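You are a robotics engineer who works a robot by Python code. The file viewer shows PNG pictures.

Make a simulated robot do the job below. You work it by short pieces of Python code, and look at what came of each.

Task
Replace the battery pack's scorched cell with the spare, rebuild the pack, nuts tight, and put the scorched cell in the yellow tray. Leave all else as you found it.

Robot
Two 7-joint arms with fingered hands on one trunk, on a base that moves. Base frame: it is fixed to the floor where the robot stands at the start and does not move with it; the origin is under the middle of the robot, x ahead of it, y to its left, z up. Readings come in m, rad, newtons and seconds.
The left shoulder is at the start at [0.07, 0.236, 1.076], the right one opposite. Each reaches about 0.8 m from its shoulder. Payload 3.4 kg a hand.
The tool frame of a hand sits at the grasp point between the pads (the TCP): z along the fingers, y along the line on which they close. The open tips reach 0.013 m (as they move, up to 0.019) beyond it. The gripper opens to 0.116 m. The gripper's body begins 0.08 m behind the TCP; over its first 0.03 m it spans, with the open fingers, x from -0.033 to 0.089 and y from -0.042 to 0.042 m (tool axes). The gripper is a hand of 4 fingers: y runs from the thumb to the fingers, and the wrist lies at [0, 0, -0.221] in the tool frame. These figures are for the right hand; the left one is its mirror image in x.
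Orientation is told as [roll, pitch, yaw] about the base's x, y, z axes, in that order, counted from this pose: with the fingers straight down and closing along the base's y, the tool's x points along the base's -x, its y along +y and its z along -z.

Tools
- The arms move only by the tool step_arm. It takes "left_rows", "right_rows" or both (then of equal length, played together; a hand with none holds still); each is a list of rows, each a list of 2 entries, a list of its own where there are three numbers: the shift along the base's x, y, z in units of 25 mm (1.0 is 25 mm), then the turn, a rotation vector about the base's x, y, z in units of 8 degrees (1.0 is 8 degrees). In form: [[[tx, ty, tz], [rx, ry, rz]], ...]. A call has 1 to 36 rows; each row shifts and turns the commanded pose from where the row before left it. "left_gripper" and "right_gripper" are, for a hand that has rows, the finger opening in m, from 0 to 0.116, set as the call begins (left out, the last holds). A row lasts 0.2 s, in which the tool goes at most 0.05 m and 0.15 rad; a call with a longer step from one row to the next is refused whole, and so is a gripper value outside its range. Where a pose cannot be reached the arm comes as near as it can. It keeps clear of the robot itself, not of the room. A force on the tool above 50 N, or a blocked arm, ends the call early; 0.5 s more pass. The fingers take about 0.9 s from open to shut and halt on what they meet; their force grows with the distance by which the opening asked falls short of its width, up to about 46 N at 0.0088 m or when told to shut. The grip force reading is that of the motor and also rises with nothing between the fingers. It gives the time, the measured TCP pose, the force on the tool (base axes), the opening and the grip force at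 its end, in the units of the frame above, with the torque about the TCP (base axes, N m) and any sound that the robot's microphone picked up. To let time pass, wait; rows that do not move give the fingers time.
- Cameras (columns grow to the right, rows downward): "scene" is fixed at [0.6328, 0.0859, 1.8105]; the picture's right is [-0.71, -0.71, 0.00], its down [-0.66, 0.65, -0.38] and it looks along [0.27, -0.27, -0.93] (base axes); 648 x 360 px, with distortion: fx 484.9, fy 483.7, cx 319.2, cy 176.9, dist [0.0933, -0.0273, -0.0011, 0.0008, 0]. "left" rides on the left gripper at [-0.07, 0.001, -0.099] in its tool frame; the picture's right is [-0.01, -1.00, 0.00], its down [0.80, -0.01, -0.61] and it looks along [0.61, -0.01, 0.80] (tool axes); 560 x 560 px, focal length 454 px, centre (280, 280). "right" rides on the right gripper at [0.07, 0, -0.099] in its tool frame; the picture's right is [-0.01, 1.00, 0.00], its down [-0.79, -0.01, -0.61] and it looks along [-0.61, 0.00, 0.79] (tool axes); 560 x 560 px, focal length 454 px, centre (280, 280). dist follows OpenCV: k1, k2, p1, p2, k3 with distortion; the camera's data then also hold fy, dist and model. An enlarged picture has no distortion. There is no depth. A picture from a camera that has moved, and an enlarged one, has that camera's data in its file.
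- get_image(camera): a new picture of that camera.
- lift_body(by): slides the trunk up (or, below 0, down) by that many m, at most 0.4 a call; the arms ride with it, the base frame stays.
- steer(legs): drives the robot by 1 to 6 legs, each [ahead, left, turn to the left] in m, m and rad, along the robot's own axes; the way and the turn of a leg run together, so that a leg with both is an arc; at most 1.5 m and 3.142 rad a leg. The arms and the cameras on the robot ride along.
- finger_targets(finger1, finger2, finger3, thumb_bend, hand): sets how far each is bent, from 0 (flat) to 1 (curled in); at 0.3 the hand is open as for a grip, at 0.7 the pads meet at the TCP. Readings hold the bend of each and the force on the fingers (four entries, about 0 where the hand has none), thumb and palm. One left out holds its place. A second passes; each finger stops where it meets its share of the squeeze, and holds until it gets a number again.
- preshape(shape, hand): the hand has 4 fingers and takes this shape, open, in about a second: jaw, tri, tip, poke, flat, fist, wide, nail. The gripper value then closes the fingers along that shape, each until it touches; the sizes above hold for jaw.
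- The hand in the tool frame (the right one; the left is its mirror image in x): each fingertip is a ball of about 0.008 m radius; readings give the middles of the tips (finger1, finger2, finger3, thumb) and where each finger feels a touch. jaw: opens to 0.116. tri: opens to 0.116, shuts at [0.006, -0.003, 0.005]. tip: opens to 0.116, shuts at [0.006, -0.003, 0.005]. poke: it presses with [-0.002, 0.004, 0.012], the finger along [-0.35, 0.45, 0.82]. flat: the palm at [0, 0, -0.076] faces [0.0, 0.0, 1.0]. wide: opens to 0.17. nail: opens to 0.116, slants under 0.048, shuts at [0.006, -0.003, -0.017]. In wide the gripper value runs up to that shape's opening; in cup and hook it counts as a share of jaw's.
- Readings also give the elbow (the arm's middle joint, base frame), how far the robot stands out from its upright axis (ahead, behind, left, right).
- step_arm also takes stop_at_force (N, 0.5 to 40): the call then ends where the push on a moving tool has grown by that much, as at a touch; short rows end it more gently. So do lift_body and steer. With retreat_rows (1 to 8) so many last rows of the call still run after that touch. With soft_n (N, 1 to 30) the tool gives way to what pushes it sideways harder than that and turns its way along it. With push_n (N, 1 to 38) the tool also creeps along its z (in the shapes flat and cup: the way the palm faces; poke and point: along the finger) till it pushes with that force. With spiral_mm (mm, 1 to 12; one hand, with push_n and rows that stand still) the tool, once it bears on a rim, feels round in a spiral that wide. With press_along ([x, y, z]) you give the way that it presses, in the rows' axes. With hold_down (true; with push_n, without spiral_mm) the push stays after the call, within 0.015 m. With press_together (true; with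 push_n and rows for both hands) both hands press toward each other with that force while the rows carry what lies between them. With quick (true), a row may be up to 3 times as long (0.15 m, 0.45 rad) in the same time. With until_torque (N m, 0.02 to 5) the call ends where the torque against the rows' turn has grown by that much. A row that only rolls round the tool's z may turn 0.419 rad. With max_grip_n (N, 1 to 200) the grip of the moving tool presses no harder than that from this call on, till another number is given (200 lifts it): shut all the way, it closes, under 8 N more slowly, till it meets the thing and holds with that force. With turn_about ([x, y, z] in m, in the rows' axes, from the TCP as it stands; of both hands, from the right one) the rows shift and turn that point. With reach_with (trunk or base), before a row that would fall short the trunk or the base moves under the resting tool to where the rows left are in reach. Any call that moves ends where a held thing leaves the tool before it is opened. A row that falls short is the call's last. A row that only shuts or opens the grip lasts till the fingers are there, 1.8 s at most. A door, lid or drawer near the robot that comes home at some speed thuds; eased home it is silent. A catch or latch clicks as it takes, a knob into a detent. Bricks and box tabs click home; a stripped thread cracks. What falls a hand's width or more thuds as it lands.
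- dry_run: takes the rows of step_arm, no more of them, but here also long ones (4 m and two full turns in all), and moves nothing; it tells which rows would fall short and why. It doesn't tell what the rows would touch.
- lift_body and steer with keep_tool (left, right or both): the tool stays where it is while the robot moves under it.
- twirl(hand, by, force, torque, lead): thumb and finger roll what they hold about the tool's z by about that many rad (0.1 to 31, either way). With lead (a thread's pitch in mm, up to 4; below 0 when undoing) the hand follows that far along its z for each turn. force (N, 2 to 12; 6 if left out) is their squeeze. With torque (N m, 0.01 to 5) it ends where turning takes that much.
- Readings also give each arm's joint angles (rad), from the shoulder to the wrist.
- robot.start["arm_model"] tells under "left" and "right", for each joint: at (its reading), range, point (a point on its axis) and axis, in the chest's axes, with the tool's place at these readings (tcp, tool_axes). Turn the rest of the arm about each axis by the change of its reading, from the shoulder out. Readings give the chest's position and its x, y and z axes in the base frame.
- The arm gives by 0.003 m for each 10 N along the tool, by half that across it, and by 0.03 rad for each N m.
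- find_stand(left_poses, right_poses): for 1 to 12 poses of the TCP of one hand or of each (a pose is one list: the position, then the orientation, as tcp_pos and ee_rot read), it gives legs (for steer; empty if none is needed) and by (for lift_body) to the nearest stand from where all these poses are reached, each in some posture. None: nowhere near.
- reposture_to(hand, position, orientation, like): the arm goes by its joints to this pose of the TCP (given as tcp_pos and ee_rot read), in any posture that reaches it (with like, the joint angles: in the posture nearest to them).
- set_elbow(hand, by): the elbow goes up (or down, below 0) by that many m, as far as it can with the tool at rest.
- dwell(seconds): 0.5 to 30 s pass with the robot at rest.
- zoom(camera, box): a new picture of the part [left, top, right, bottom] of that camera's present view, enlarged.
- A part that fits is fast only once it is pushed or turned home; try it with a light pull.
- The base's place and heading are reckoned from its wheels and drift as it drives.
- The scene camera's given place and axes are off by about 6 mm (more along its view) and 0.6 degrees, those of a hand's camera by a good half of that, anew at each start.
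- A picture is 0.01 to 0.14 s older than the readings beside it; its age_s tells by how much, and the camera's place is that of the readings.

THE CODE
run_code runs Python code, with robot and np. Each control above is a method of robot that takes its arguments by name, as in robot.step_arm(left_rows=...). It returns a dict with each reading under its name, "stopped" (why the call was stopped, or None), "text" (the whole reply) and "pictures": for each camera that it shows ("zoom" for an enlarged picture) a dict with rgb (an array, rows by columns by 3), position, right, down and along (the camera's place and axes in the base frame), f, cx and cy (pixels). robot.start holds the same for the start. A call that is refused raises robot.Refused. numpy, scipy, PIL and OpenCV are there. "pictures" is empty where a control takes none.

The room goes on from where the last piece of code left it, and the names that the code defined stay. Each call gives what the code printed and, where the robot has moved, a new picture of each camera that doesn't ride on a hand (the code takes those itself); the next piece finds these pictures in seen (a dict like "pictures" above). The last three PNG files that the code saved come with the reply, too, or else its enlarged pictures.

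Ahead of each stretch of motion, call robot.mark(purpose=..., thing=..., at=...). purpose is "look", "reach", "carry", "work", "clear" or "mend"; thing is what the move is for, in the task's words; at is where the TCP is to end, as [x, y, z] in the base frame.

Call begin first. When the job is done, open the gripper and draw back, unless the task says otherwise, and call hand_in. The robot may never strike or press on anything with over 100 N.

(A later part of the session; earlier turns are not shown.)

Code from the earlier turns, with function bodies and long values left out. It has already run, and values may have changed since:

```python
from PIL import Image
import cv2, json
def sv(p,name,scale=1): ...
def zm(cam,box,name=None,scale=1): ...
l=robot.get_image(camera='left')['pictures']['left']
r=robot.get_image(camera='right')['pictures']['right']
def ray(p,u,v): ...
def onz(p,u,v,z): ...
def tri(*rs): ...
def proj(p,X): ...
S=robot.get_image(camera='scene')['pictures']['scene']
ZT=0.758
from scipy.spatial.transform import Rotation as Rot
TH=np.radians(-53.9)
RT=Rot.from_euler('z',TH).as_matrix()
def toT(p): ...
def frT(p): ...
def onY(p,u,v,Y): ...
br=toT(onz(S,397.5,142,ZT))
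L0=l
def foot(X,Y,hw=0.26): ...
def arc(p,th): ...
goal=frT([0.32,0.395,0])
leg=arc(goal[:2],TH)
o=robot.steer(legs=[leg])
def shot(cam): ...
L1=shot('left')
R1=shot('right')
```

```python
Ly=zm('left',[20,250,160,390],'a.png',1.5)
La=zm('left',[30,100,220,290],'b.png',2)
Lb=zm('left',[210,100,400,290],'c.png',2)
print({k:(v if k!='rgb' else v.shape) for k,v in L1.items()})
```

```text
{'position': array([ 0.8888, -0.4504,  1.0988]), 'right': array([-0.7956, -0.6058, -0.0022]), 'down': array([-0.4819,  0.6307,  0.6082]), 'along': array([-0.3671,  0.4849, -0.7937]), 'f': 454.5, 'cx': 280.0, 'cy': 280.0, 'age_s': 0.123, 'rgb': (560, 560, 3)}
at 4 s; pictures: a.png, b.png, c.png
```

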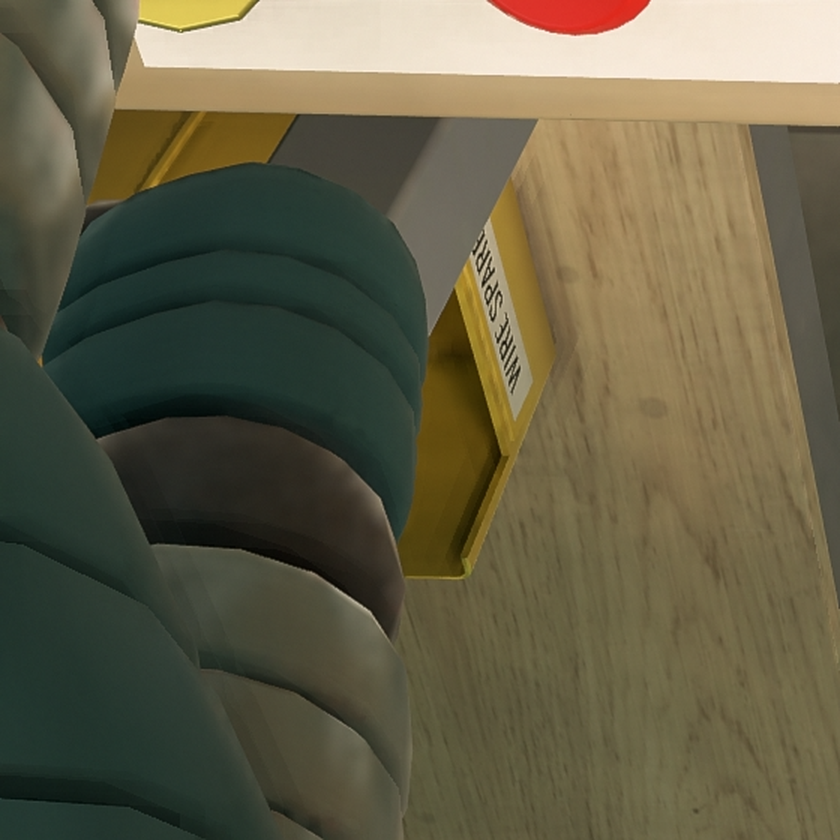

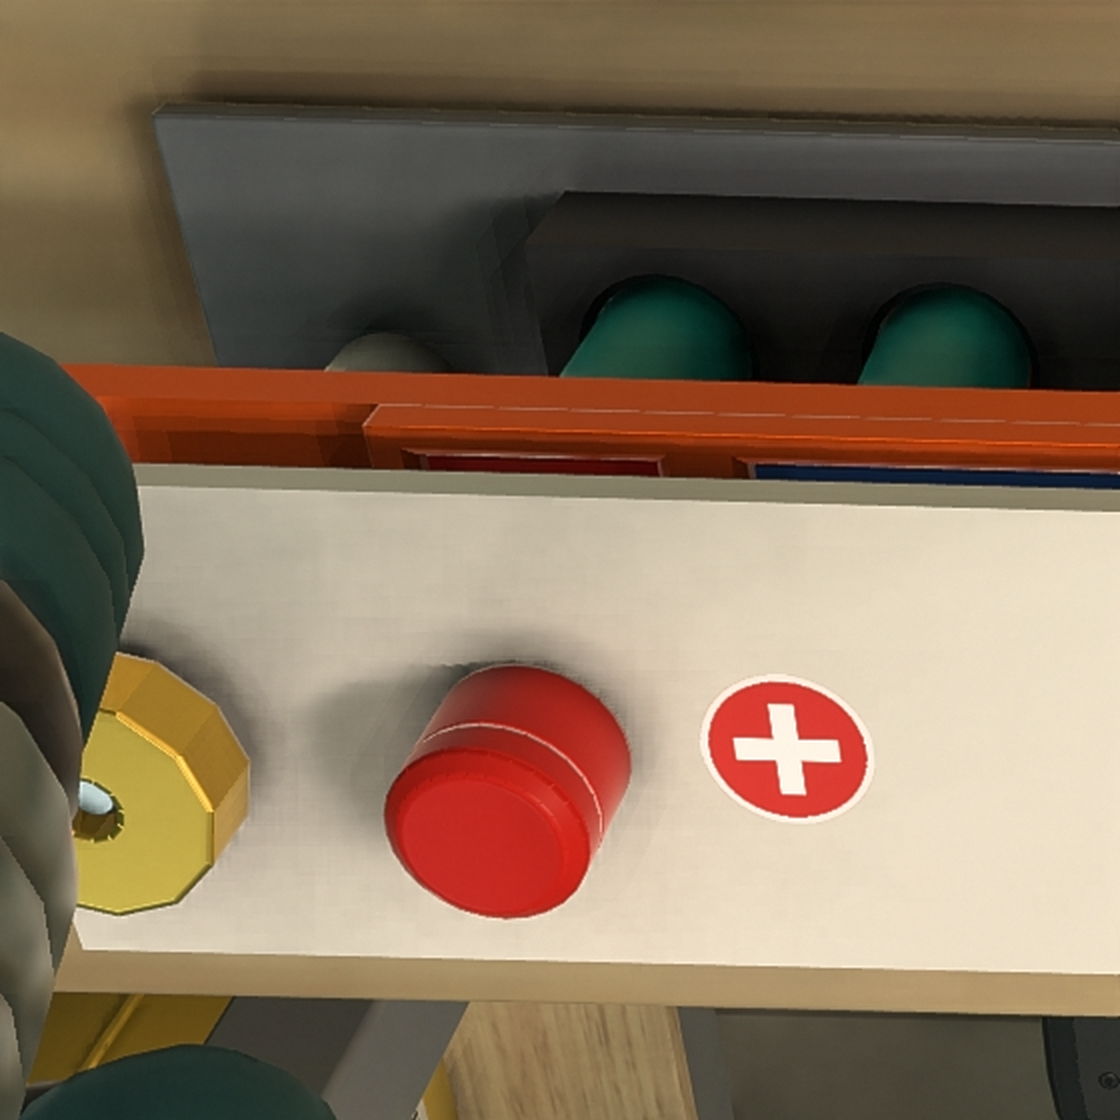

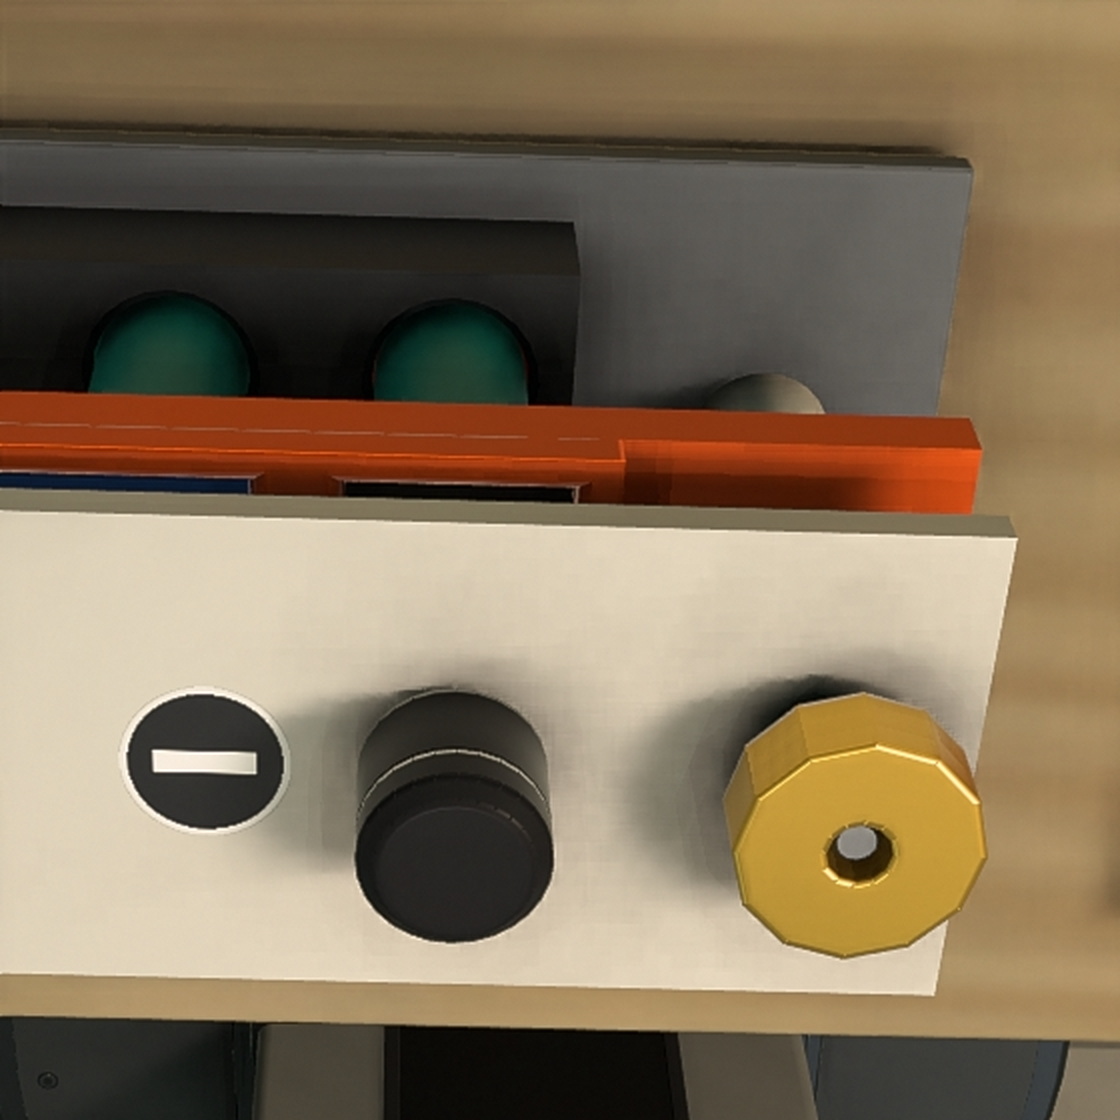

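```python
def Tz(p,u,v,z,s=1): return toT(onz(p,u/s,v/s,z))
print('rnut',Tz(Lb,861,853,0.864,2),'lnut',Tz(La,93,812,0.864,2))
print('minus',Tz(Lb,205,761,0.849,2),'plus',Tz(La,787,748,0.849,2))
print('lid br',Tz(Lb,1016,538,0.849,2),'lid fr',Tz(Lb,934,995,0.849,2),'lid back l',Tz(La,140,487,0.849,2))
print('base br',Tz(Lb,972,168,0.765,2),'base bl',Tz(La,154,114,0.765,2))
Sb=robot.zoom(camera='scene',box=[325,145,435,215])['pictures']['zoom']; sv(Sb,'a.png',2)
ST=o
def pose(h,st=None):
    st=st or ST
    return np.array(st[h+'_tcp_pos']),Rot.from_euler('xyz',st[h+'_ee_rot'])
def RY(yaw): return Rot.from_euler('z',TH+np.radians(yaw))
def prof(n,ease=True):
    t=np.linspace(0,1,n+1)
    if not ease or n<3: return t
    w=np.minimum(1,np.minimum(np.arange(n)+0.7,n-np.arange(n)-0.3)/2.0)
    return np.r_[0,np.cumsum(w)/w.sum()]
def path_rows(p0,r0,wps,r1=None,n=None,vmax=0.035,wmax=0.13,ease=True,smooth=0.02,rspan=(0,1)):
    # wps: base-frame way points; corners rounded
    P=[np.array(p0)]+[np.array(w,float) for w in wps]
    pts=[P[0]]
    for i in range(1,len(P)-1):
        a,b,c=P[i-1],P[i],P[i+1]; la,lc=np.linalg.norm(a-b),np.linalg.norm(c-b)
        d=min(smooth,la/2,lc/2); A=b+(a-b)/la*d; C=b+(c-b)/lc*d
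        pts+=[(1-t)**2*A+2*t*(1-t)*b+t*t*C for t in np.linspace(0,1,9)]
    pts.append(P[-1]); pts=np.array(pts)
    s=np.r_[0,np.cumsum(np.linalg.norm(np.diff(pts,axis=0),axis=1)+1e-9)]
    rv=np.zeros(3) if r1 is None else (r1*r0.inv()).as_rotvec()
    if n is None:
        n=1
        while True:
            m=np.diff(prof(n,ease)).max()
            if m*s[-1]<=vmax and m*np.linalg.norm(rv)/(rspan[1]-rspan[0])<=wmax: break
            n+=1
    t=prof(n,ease); Q=np.array([np.interp(t*s[-1],s,pts[:,k]) for k in range(3)]).T
    tr=np.clip((t-rspan[0])/(rspan[1]-rspan[0]),0,1)
    return [[list(map(float,(Q[i+1]-Q[i])/0.025)),list(map(float,rv*(tr[i+1]-tr[i])/np.radians(8)))] for i in range(n)]
def rowsT(h,wps,yaw=None,**k):
    p,r=pose(h)
    return path_rows(p,r,[frT(w) for w in wps],None if yaw is None else (yaw if isinstance(yaw,Rot) else RY(yaw)),**k)
def show(o,hands=('left','right')):
    print('t',o['clock'],'stopped',o['stopped'])
    for h in hands:
        p,r=pose(h,o); e=(Rot.from_euler('z',-TH)*r).as_euler('xyz',degrees=True)
        print(h,'T',toT(p),'rpy',e.round(2),'F',toT(o[h+'_wrist_force']).round(1),'M',toT(o[h+'_moment']).round(2),'open',o[h+'_opening'],'grip',o[h+'_grasp_force'],'ff',o[h+'_finger forces'],'q',o[h+'_joint angles'])
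    known=('clock','left_','right_','trunk','robot x','stands','chest')
    for ln in o['text'].split('\n'):
        if not ln.startswith(known) or 'touch' in ln: print('  >',ln)
show(o)
lr=rowsT('left',[[0.74,0.59,0.94]],90,n=16); rr=rowsT('right',[[0.74,0.39,0.94]],90,n=16)
print(robot.dry_run(left_rows=lr,right_rows=rr)['text'])
```

```text
rnut [0.736  0.4034 0.864 ] lnut [0.7369 0.5927 0.864 ]
minus [0.7366 0.4726 0.849 ] plus [0.7371 0.5243 0.849 ]
lid br [0.7649 0.3891 0.849 ] lid fr [0.7071 0.3895 0.849 ] lid back l [0.7662 0.5855 0.849 ]
base br [0.774  0.3812 0.765 ] base bl [0.7757 0.6144 0.765 ]
t 3.7 stopped None
left T [0.8166 0.4528 1.0002] rpy [0.11 0.11 0.79] F [ 0.2  0.2 -0.4] M [ 0.02 -0.01  0.02] open 0.1158 grip 0.0 ff [0.0, 0.0, 0.1, 0.1, 0.1, 0.0] q [1.642, 0.272, -1.197, 1.374, -1.578, 1.97, -0.457]
right T [0.675  0.0774 0.991 ] rpy [0.17 0.17 0.67] F [ 0.3 -0.5  0.5] M [-0.01  0.03  0.  ] open 0.1157 grip 0.1 ff [0.0, 0.0, 0.1, 0.1, 0.0, 0.0] q [1.285, 1.421, -0.775, 2.183, -1.293, 2.009, 2.379]
every row is in reach
left fingertips at the last pose, as now bent (base frame): [[0.89, -0.186, 0.936], [0.859, -0.208, 0.936], [0.937, -0.315, 0.936], [0.968, -0.292, 0.936]]
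right fingertips at the last pose, as now bent (base frame): [[0.698, -0.325, 0.937], [0.729, -0.302, 0.937], [0.806, -0.409, 0.937], [0.776, -0.431, 0.937]]
at 4 s; pictures: scene, a.png
```

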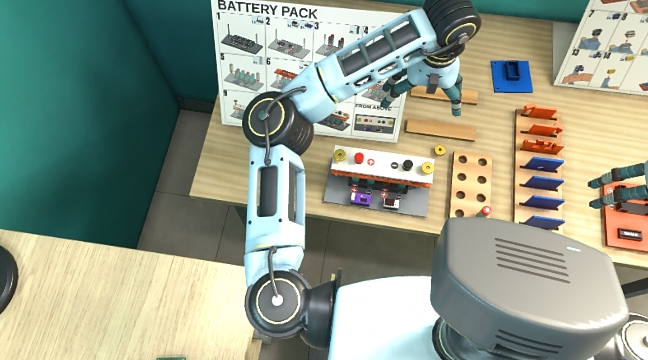

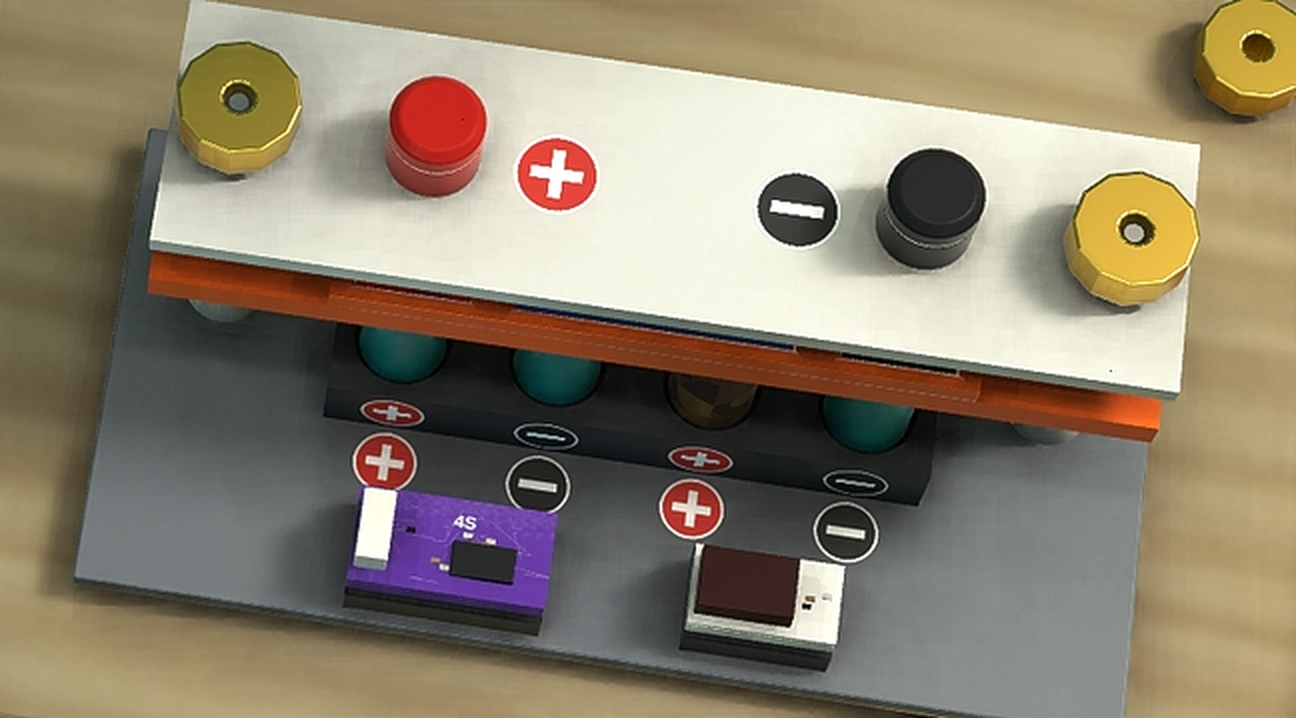

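```python
def mark(purpose,thing,atT): robot.mark(purpose=purpose,thing=thing,at=[round(float(x),4) for x in frT(atT)])
def do(f,*a,hands=('left','right'),**k):
    global ST
    o=f(*a,**k); ST=o; show(o,hands); return o
mark('reach','nuts',[0.737,0.593,0.94])
ST=robot.preshape(shape='tip',hand='left'); ST=robot.preshape(shape='tip',hand='right')
print(ST['left_fingertips'],ST['right_fingertips'],ST['left_bend'])
lr=rowsT('left',[[0.737,0.593,0.94]],90,n=15); rr=rowsT('right',[[0.736,0.403,0.94]],90,n=15)
o=do(robot.step_arm,left_rows=lr,right_rows=rr,left_gripper=0.044,right_gripper=0.044)
print(o['left_fingertips'],o['right_fingertips'],o['left_bend'])
L2=shot('left');R2=shot('right');sv(L2,'a.png',2);sv(R2,'b.png',2); ST2=o
```

```text
[[-0.0192, 0.0658, 0.0047], [0.0185, 0.0658, 0.0053], [0.019, -0.0657, 0.0048], [-0.0184, -0.066, 0.0053]] [[0.0194, 0.0654, 0.0057], [-0.0194, 0.0666, 0.005], [-0.0184, -0.066, 0.0055], [0.019, -0.0657, 0.0052]] [0.3, 0.3, 0.3, 0.3]
t 9.9 stopped None
left T [0.7383 0.5934 0.9409] rpy [-0.06 -0.23 89.77] F [-0.4  0.1 -0.5] M [-0.01 -0.   -0.01] open 0.043 grip 0.0 ff [0.1, 0.0, 0.1, 0.0, 0.0, 0.0] q [1.775, 0.942, -1.515, 2.026, -1.368, 1.716, 1.086]
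right T [0.737  0.4051 0.942 ] rpy [-0.06  0.23 90.  ] F [ 0.8 -0.1  0.4] M [-0.02  0.01 -0.02] open 0.0439 grip 0.0 ff [0.0, 0.1, 0.1, 0.0, 0.1, 0.0] q [1.686, 0.314, -1.422, 1.73, -1.436, 1.737, 1.447]
  > left joints allow a turn about the tool's z of: [4.014, -1.92]
  > right joints allow a turn about the tool's z of: [1.571, -4.363]
[[-0.0195, 0.0296, 0.0049], [0.0189, 0.0302, 0.005], [0.019, -0.0299, 0.0045], [-0.0192, -0.03, 0.0049]] [[0.019, 0.0298, 0.0044], [-0.0192, 0.0295, 0.0038], [-0.0187, -0.0293, 0.0039], [0.0193, -0.0294, 0.0049]] [0.55, 0.55, 0.55, 0.55]
at 10 s; pictures: scene, a.png, b.png
```

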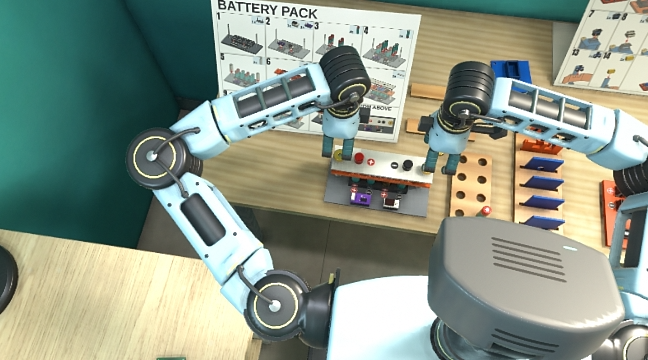

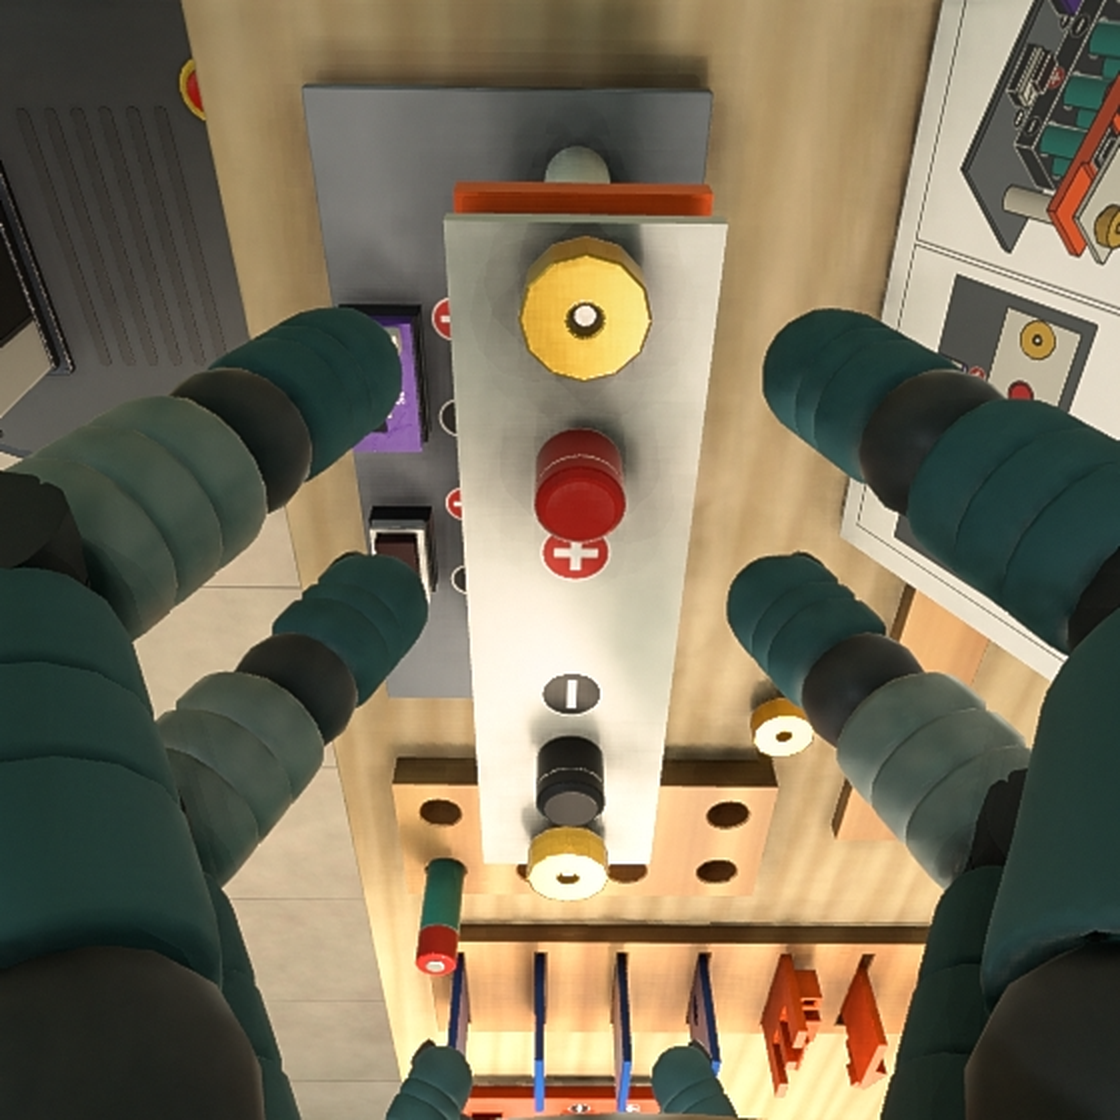

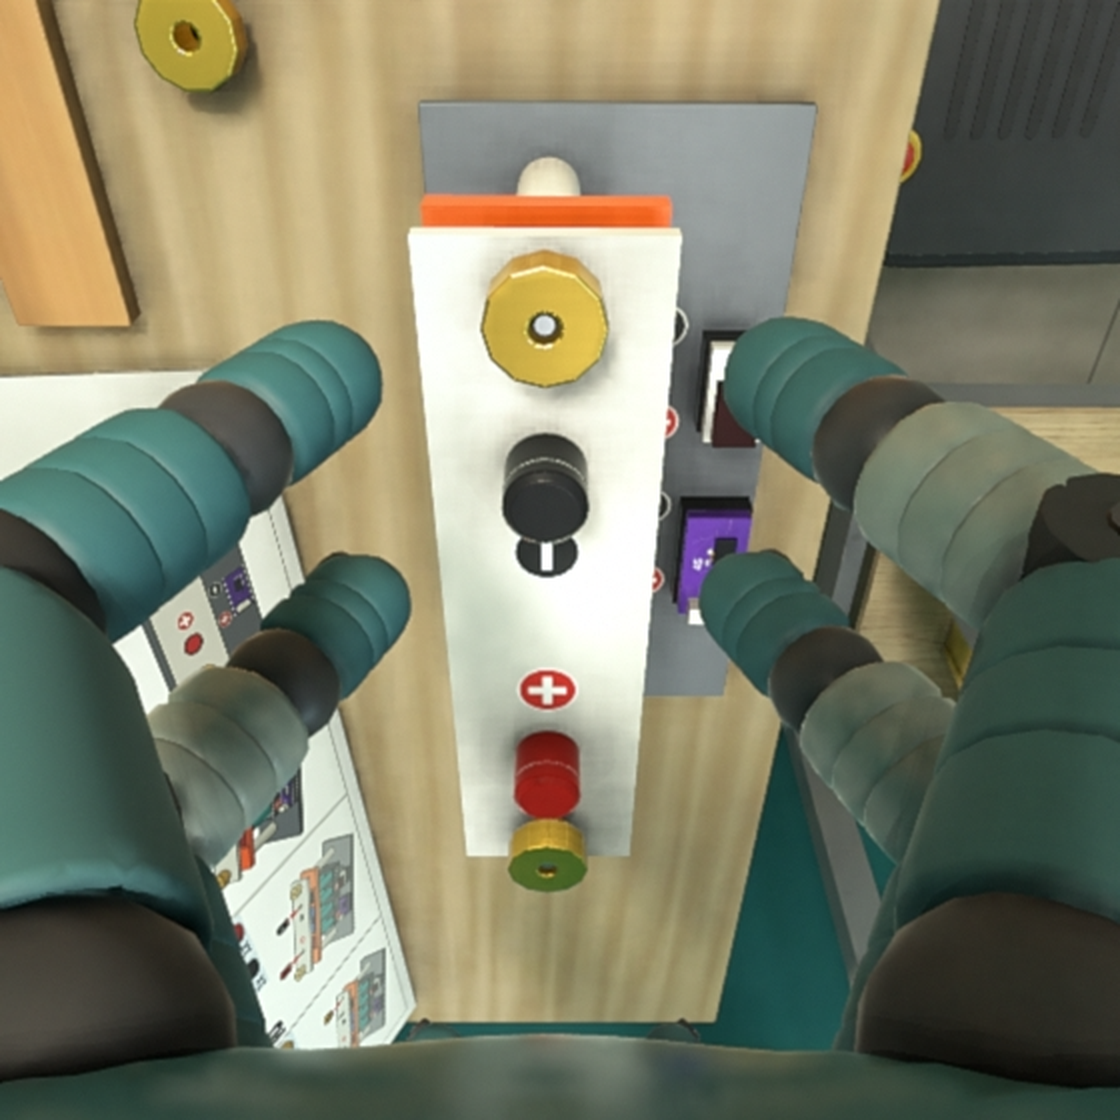

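```python
print(ST2['left_shape'],ST2['right_shape'])
L2a=zm('left',[205,90,385,300],'a.png',2)
R2a=zm('right',[185,90,365,300],'b.png',2)
L2b=zm('left',[185,320,405,500],None); R2b=zm('right',[200,320,350,470],None)
Image.fromarray(np.hstack([L2b['rgb'],R2b['rgb']])).resize((1680,840),Image.LANCZOS).save('c.png')
```

```text
tip tip
at 10 s; pictures: a.png, b.png, c.png
```

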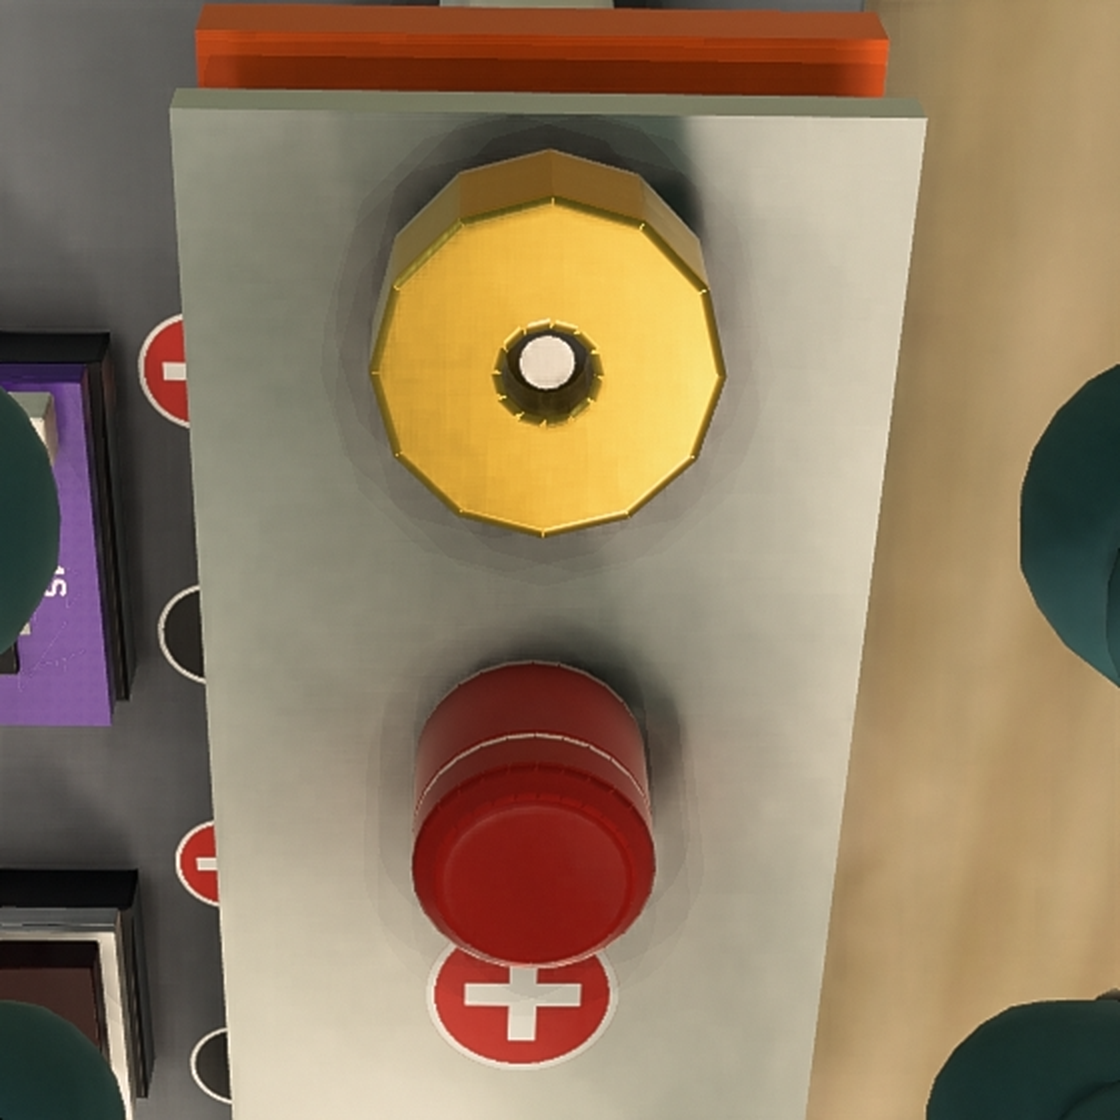

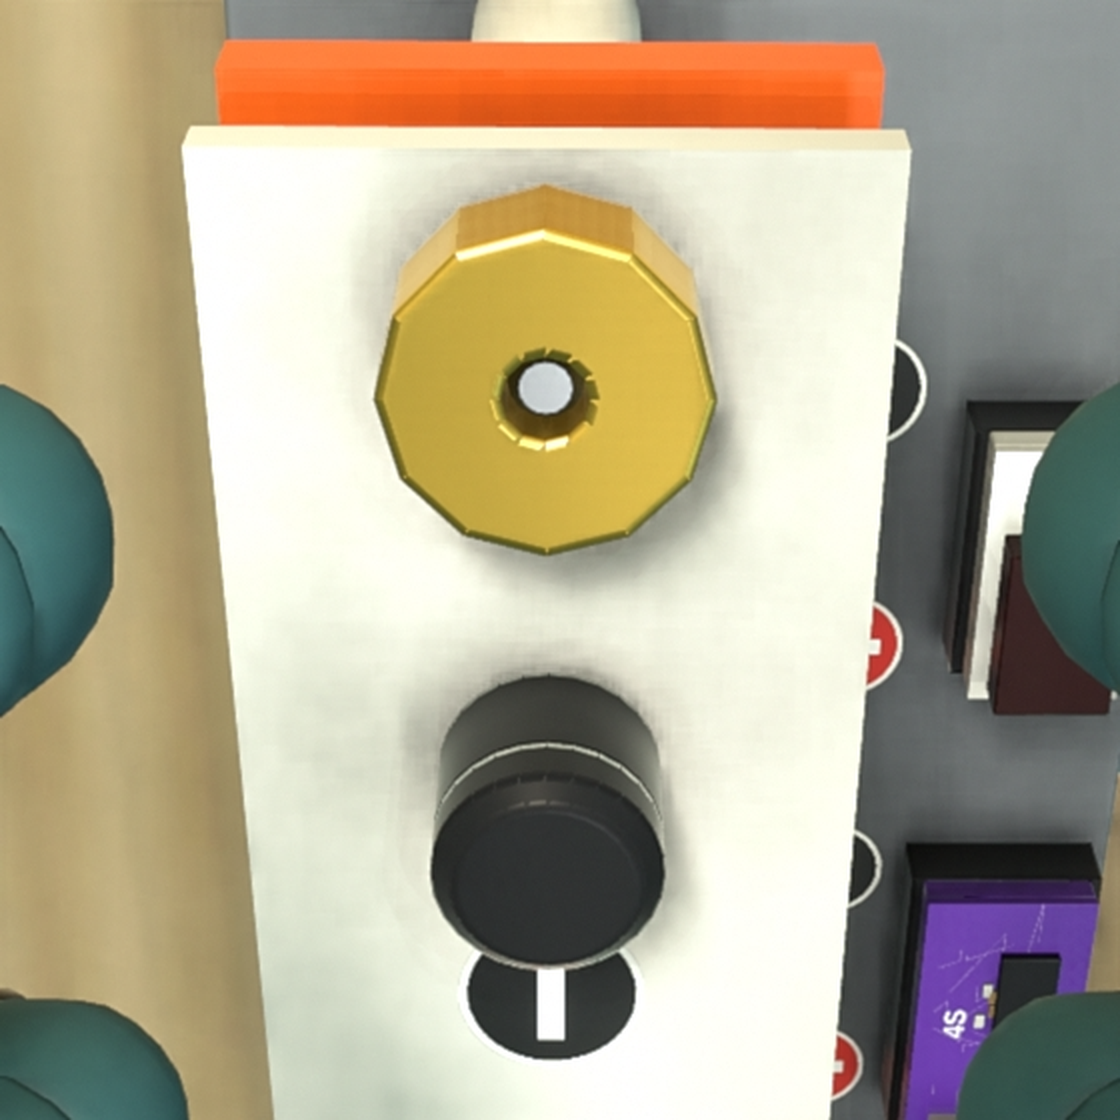

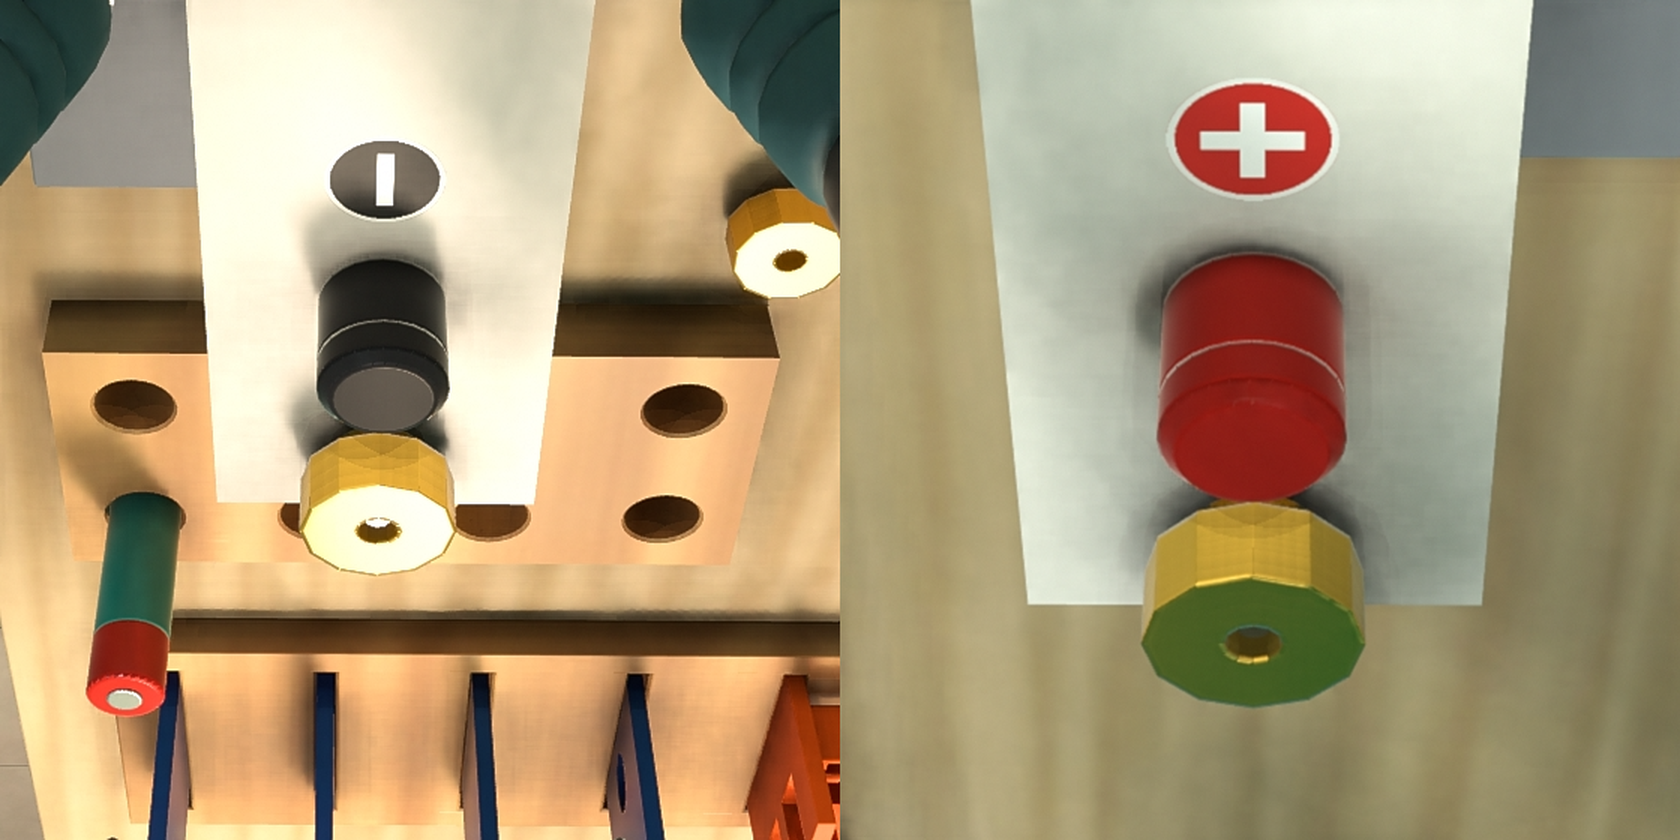

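```python
FT={}
for h,boxes in (('left',[[120,140,220,240],[365,140,465,240],[135,255,235,355],[350,255,450,355]]),('right',[[110,145,210,245],[350,145,450,245],[125,255,225,355],[340,255,440,355]])):
    FT[h]=[zm(h,b) for b in boxes]
    a=[p['rgb'] for p in FT[h]]
    Image.fromarray(np.vstack([np.hstack(a[:2]),np.hstack(a[2:])])).save('a.png' if h=='left' else 'b.png')
```

```text
at 10 s; pictures: a.png, b.png
```

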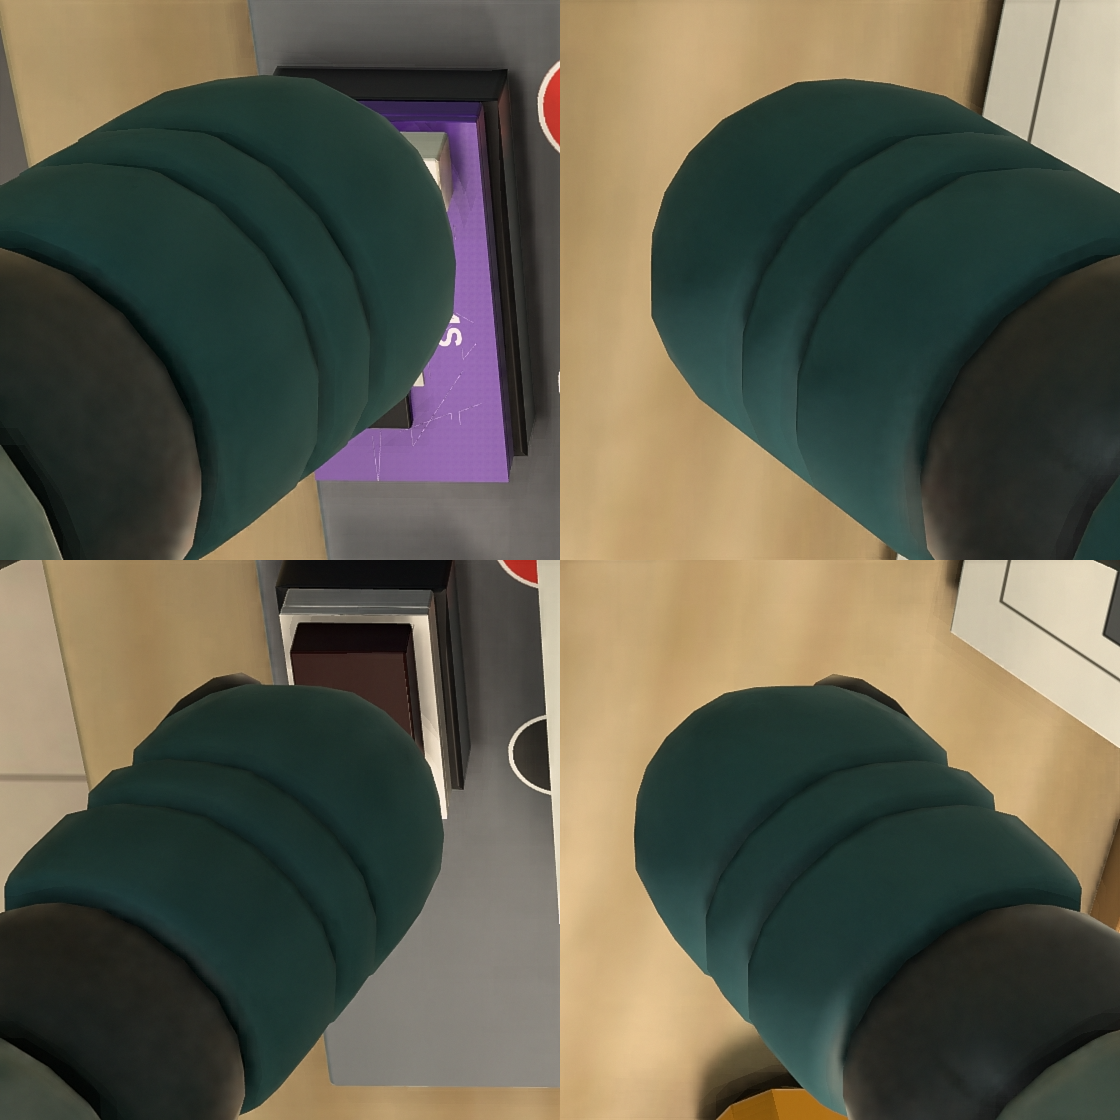

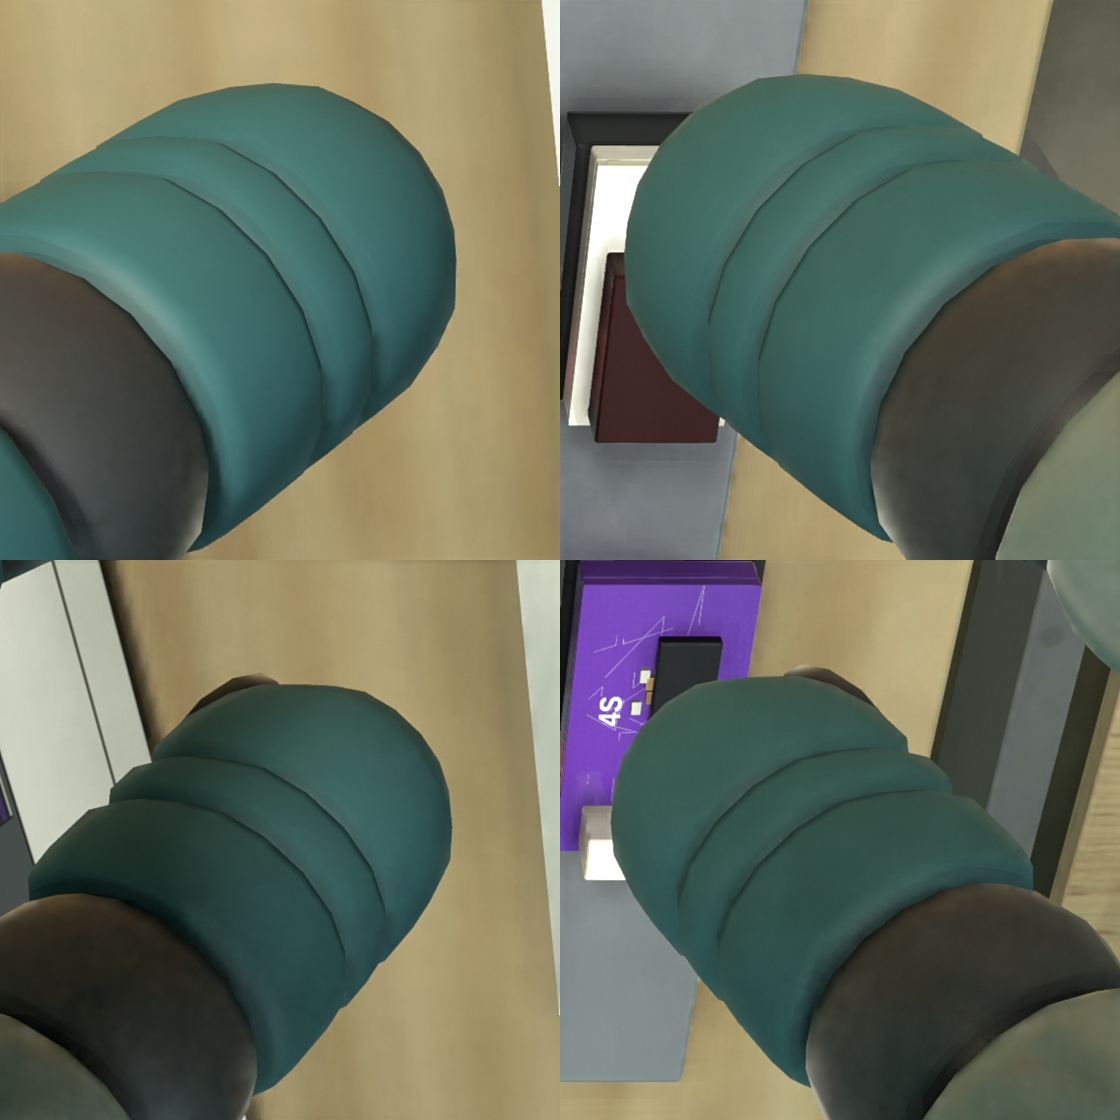

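```python
from scipy.optimize import least_squares
RTOOL=np.array([[-1,0,0],[0,1,0],[0,0,-1.]])
def toolframe(h,st):
    p,r=pose(h,st); return p,r.as_matrix()@RTOOL
def camR(p):
    M=np.array([p['right'],p['down'],p['along']]).T; U,_,Vt=np.linalg.svd(M); return U@Vt
ST1={'left_tcp_pos':[0.847,-0.393,1.0002],'left_ee_rot':[0.002,0.002,-0.927],'right_tcp_pos':[0.4602,-0.4998,0.991],'right_ee_rot':[0.003,0.003,-0.929]}
for h,p,st in (('left',L0,robot.start),('left',L1,ST1),('left',L2,ST2),('right',r,robot.start),('right',R1,ST1),('right',R2,ST2)):
    t,R=toolframe(h,st); print(h,R.T@(p['position']-t),R.T@p['right'],R.T@p['along'])
OBS=[]  # (view, hand, pic, name, u, v, sigma)
def add(view,h,p,s,d,off=(0,0),sig=1.0):
    for k,(u,v) in d.items(): OBS.append((view,h,p,k,(u-off[0]+0.5)/s,(v-off[1]+0.5)/s,sig))
add('L2','left',L2a,2,dict(lnut=(548.5,375.5),lid_fl=(170,108),lid_bl=(928,118),plus=(522,996),or_fl=(196,30),or_bl=(889,40),orb_bl=(878,14),rcap=(534,880),lrod=(547,362)))
add('R2','right',R2a,2,dict(rnut=(545.5,399),lid_br=(181,146),lid_fr=(912,151),minus=(551,993),or_br=(215,69),or_fr=(885,74),orb_br=(225,40),bcap=(548,878),rrod=(545,387)))
add('L2','left',L2b,1.5,dict(minus=(385,180),rnut=(378,530),lid_fr=(217,502),lid_br=(534,505),bcap=(383,398),snut=(790,260),spare=(124,699),h_fl=(134,406),h_bl=(684,410),h_br=(662,518),base_fr=(35,185)))
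add('R2','right',R2b,1.5,dict(plus=(1252,140),lnut=(1253,643),lid_bl=(1028,604),lid_fl=(1482,605)),off=(840,0))
add('L1','left',Lb,2,dict(rnut=(861,853),minus=(205,761),lid_br=(1016,538),lid_fr=(934,995),base_br=(972,168),or_br=(982,449),orb_br=(970,418),bcap=(453,870),rrod=(856,842)))
add('L1','left',La,2,dict(plus=(787,748),base_bl=(154,114),rcap=(487,843)))
add('L1','left',L1,1,dict(snut=(415.5,42),h_bl=(489,73),h_fl=(440,241)),sig=2)
add('R2','right',R2,2,dict(snut=(186,36),base_br=(419,103),base_fr=(817,106),base_fl=(724,695)),sig=2)
add('L2','left',L2,2,dict(base_fl=(303,89),base_bl=(712,94)),sig=2)
OUT={'left':[[(314,80),(383,116),(420,158),(443,208),(456,265),(446,325),(420,370)],[(845,79),(795,84),(722,118),(688,152),(665,192),(652,240),(651,315),(670,358)],[(290,685),(357,694),(393,721),(425,762),(443,828),(436,870),(415,912)],[(755,687),(720,695),(688,717),(655,755),(636,805),(635,862),(655,903)]],
'right':[[(318,87),(383,121),(420,163),(445,212),(456,262),(452,312),(437,347)],[(800,74),(755,79),(693,112),(660,146),(637,188),(626,240),(628,295),(645,338)],[(310,685),(366,692),(402,717),(432,754),(451,815),(448,855),(425,903)],[(745,678),(700,683),(665,707),(635,740),(614,790),(612,840),(630,890)]]}
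TIPC={'left':[[-0.019,0.0298,0.0046],[-0.019,-0.0298,0.0046],[0.019,0.0298,0.0046],[0.019,-0.0298,0.0046]],'right':[[0.019,-0.0297,0.0045],[0.019,0.0297,0.0045],[-0.019,-0.0297,0.0045],[-0.019,0.0297,0.0045]]}
def corr(p,c,v=None):
    R=camR(p); pos=np.array(p['position'])+R@c[:3]; R=R@Rot.from_rotvec(c[3:6]).as_matrix()
    if v is not None: pos=pos+v[:3]; R=Rot.from_rotvec(v[3:]).as_matrix()@R
    q=dict(p); q.update(position=pos,right=R[:,0],down=R[:,1],along=R[:,2]); return q
def BA(verbose=True):
    views=sorted({o[0] for o in OBS}); names=[n for n in sorted({o[3] for o in OBS}) if len({o[0] for o in OBS if o[3]==n})>1]
    X0=[tri(*[ray(o[2],o[4],o[5]) for o in OBS if o[3]==n])[0] for n in names]
    def unpack(x):
        C={'left':x[:6],'right':x[6:12]}; V={v:x[13+6*i:19+6*i] for i,v in enumerate(views)}
        return C,x[12],V,dict(zip(names,x[13+6*len(views):].reshape(-1,3)))
    def res(x,det=False):
        C,rb,V,X=unpack(x); r=[]; cache={}
        for v,h,p,n,u,w,sg in OBS:
            if n not in X: continue
            if id(p) not in cache: cache[id(p)]=corr(p,C[h],V[v])
            e=(proj(cache[id(p)],X[n])-[u,w])/p['f']/(0.0008*sg); r+=list(e)
            if det and np.linalg.norm(e)>2: print('big',v,n,e)
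        for h in C:
            t,R=toolframe(h,ST2)
            for i in range(4):
                q=corr(FT[h][i],C[h]); c=t+R@np.array(TIPC[h][i])
                for u,w in OUT[h][i]:
                    o_,d=ray(q,u%560+.5,w%560+.5); r.append((np.linalg.norm(np.cross(c-o_,d))-rb)/0.0006)
            r+=list(C[h][:3]/0.003)+list(C[h][3:]/0.005)
        for v in V: r+=list(V[v][:3]/0.0005)+list(V[v][3:]/0.002)
        return np.array(r)
    x0=np.r_[np.zeros(12),0.008,np.zeros(6*len(views)),np.ravel(X0)]
    s=least_squares(res,x0,x_scale=0.001,loss='soft_l1'); C,rb,V,X=unpack(s.x)
    if verbose:
        res(s.x,True); print('cost',s.cost,len(s.fun),'rb',rb); print(C); print(V)
        for n in names: print(n,toT(X[n]))
    return C,V,{n:toT(X[n]) for n in names}
CAL,VW,PT=BA()
```

```text
left [-0.0687  0.0006 -0.0999] [-0.008  -1.     -0.0021] [ 0.6048 -0.0065  0.7963]
left [-0.0708 -0.0008 -0.0987] [-0.007  -1.      0.0002] [ 0.6066 -0.0042  0.7949]
left [-0.0681  0.0012 -0.099 ] [-0.0081 -1.      0.0006] [ 0.6085 -0.0044  0.7936]
right [ 0.07   -0.0012 -0.1003] [-0.0102  1.     -0.0028] [-0.6061 -0.0041  0.7954]
right [ 0.0678  0.002  -0.1003] [-0.0087  0.9999 -0.0003] [-0.6064 -0.005   0.7952]
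right [ 0.0705  0.0017 -0.0998] [-0.0088  1.      0.0023] [-0.608  -0.0072  0.794 ]
cost 10.272678796316931 182 rb 0.007603345745271202
{'left': array([-0.0019, -0.0009,  0.0002, -0.0004, -0.0004,  0.0028]), 'right': array([-0.0003,  0.0008, -0.0031, -0.0003,  0.0033, -0.0011])}
{'L1': array([-0.0001,  0.0005,  0.0006,  0.0022,  0.001 , -0.0009]), 'L2': array([ 0.0002, -0.0002, -0.0003,  0.0002, -0.0015,  0.0012]), 'R2': array([-0.0001, -0.0002, -0.0001, -0.0003,  0.0006,  0.0003])}
base_bl [0.7772 0.614  0.7704]
base_br [0.7747 0.3845 0.7706]
base_fl [0.6679 0.6149 0.7703]
base_fr [0.6654 0.3858 0.7707]
bcap [0.7397 0.4482 0.8753]
h_bl [0.8148 0.3156 0.7772]
h_fl [0.6825 0.3169 0.7769]
lid_bl [0.7696 0.6059 0.8558]
lid_br [0.7674 0.3931 0.8561]
lid_fl [0.7133 0.6065 0.8556]
lid_fr [0.7111 0.3937 0.8561]
lnut [0.7413 0.592  0.8707]
minus [0.7401 0.4745 0.856 ]
or_br [0.7673 0.3931 0.8355]
orb_br [0.7674 0.393  0.8277]
plus [0.7406 0.5247 0.856 ]
rcap [0.7408 0.5506 0.8749]
rnut [0.7394 0.4074 0.8708]
rrod [0.7394 0.4074 0.8687]
snut [0.8326 0.3675 0.7761]
at 10 s; pictures: none, as the robot has not moved
```

```python
MNT={}
for h,lst,pos in (('left',((L0,robot.start),(L1,ST1),(L2,ST2)),[-0.0696,0.0007,-0.0992]),('right',((r,robot.start),(R1,ST1),(R2,ST2)),[0.0697,0.0003,-0.0994])):
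    Rm=Rot.from_matrix([toolframe(h,st)[1].T@camR(p) for p,st in lst]).mean().as_matrix(); MNT[h]=(np.array(pos),Rm)
def tool_from_cam(h,p):
    R=camR(p)@MNT[h][1].T; return np.array(p['position'])-R@MNT[h][0],R
def st_from_cam(h,p):
    t,R=tool_from_cam(h,p); return {h+'_tcp_pos':t,h+'_ee_rot':Rot.from_matrix(R@RTOOL.T).as_euler('xyz')}
ST2raw=ST2; ST2={**st_from_cam('left',L2),**st_from_cam('right',R2)}
for h in ('left','right'): print(h,toT(ST2[h+'_tcp_pos']),np.degrees(ST2[h+'_ee_rot']-[0,0,TH]))
CAL,VW,PT=BA()
def cc(h,p): return corr(p,CAL[h])
# finger geometry in tool frame
t,R=tool_from_cam('left',L2); q=cc('left',L2)
def onx(u,v,x):
    o_,d=ray(q,u/2,v/2); o_=R.T@(o_-t); d=R.T@d; return o_+d*(x-o_[0])/d[0]
print('tip',onx(825,372,-0.019),'joint',onx(940,445,-0.019),'far tip',onx(778,605,0.019),'far joint',onx(865,690,0.019),'far j2',onx(1030,835,0.019))
q=corr(L2a,CAL['left'],VW['L2'])
print('nut dia',np.linalg.norm(onz(q,371/2,374/2,0.8707)-onz(q,726/2,377/2,0.8707)))
v=toT(onz(q,553/2,198/2,PT['lnut'][2])); print(v,onY(q,550/2,150/2,v[1]))
```

```text
left [0.7377 0.5916 0.9409] [ 0.0049 -0.0967 89.7931]
right [0.7359 0.4045 0.9425] [-0.2039  0.1467 90.0221]
big L1 bcap [ 1.985  -0.2699]
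cost 10.236955719890389 182 rb 0.007597729587211099
{'left': array([-0.0026,  0.0005,  0.001 , -0.0003,  0.0004,  0.0025]), 'right': array([ 0.0008,  0.0006, -0.0036, -0.0003,  0.0031, -0.0016])}
{'L1': array([-0.0004,  0.0001,  0.0006,  0.001 ,  0.002 , -0.0001]), 'L2': array([ 0.0002, -0.    , -0.0003,  0.0006, -0.0014,  0.0006]), 'R2': array([ 0.0001, -0.0001, -0.0001, -0.0003,  0.0001,  0.0001])}
base_bl [0.7761 0.6127 0.7716]
base_br [0.7739 0.3841 0.7719]
base_fl [0.6674 0.6137 0.7718]
base_fr [0.6649 0.3854 0.7719]
bcap [0.7388 0.4477 0.8762]
h_bl [0.8138 0.3152 0.7781]
h_fl [0.6818 0.3164 0.7778]
lid_bl [0.7685 0.6047 0.8569]
lid_br [0.7664 0.3927 0.857 ]
lid_fl [0.7126 0.6053 0.8568]
lid_fr [0.7103 0.3933 0.857 ]
lnut [0.7404 0.5909 0.8718]
minus [0.7392 0.4739 0.857 ]
or_br [0.7664 0.3928 0.8365]
orb_br [0.7664 0.3927 0.8287]
plus [0.7397 0.5239 0.8571]
rcap [0.7399 0.5497 0.8759]
rnut [0.7385 0.407  0.8716]
rrod [0.7385 0.407  0.8695]
snut [0.8315 0.3672 0.7772]
tip [-0.019  -0.03    0.0047] joint [-0.019  -0.0383 -0.013 ] far tip [ 0.019  -0.03    0.0051] far joint [ 0.019  -0.0383 -0.0125] far j2 [ 0.019  -0.051  -0.0354]
nut dia 0.025862893810099263
[0.7404 0.6038 0.8718] [0.7405 0.6038 0.8614]
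at 10 s; pictures: none, as the robot has not moved
```

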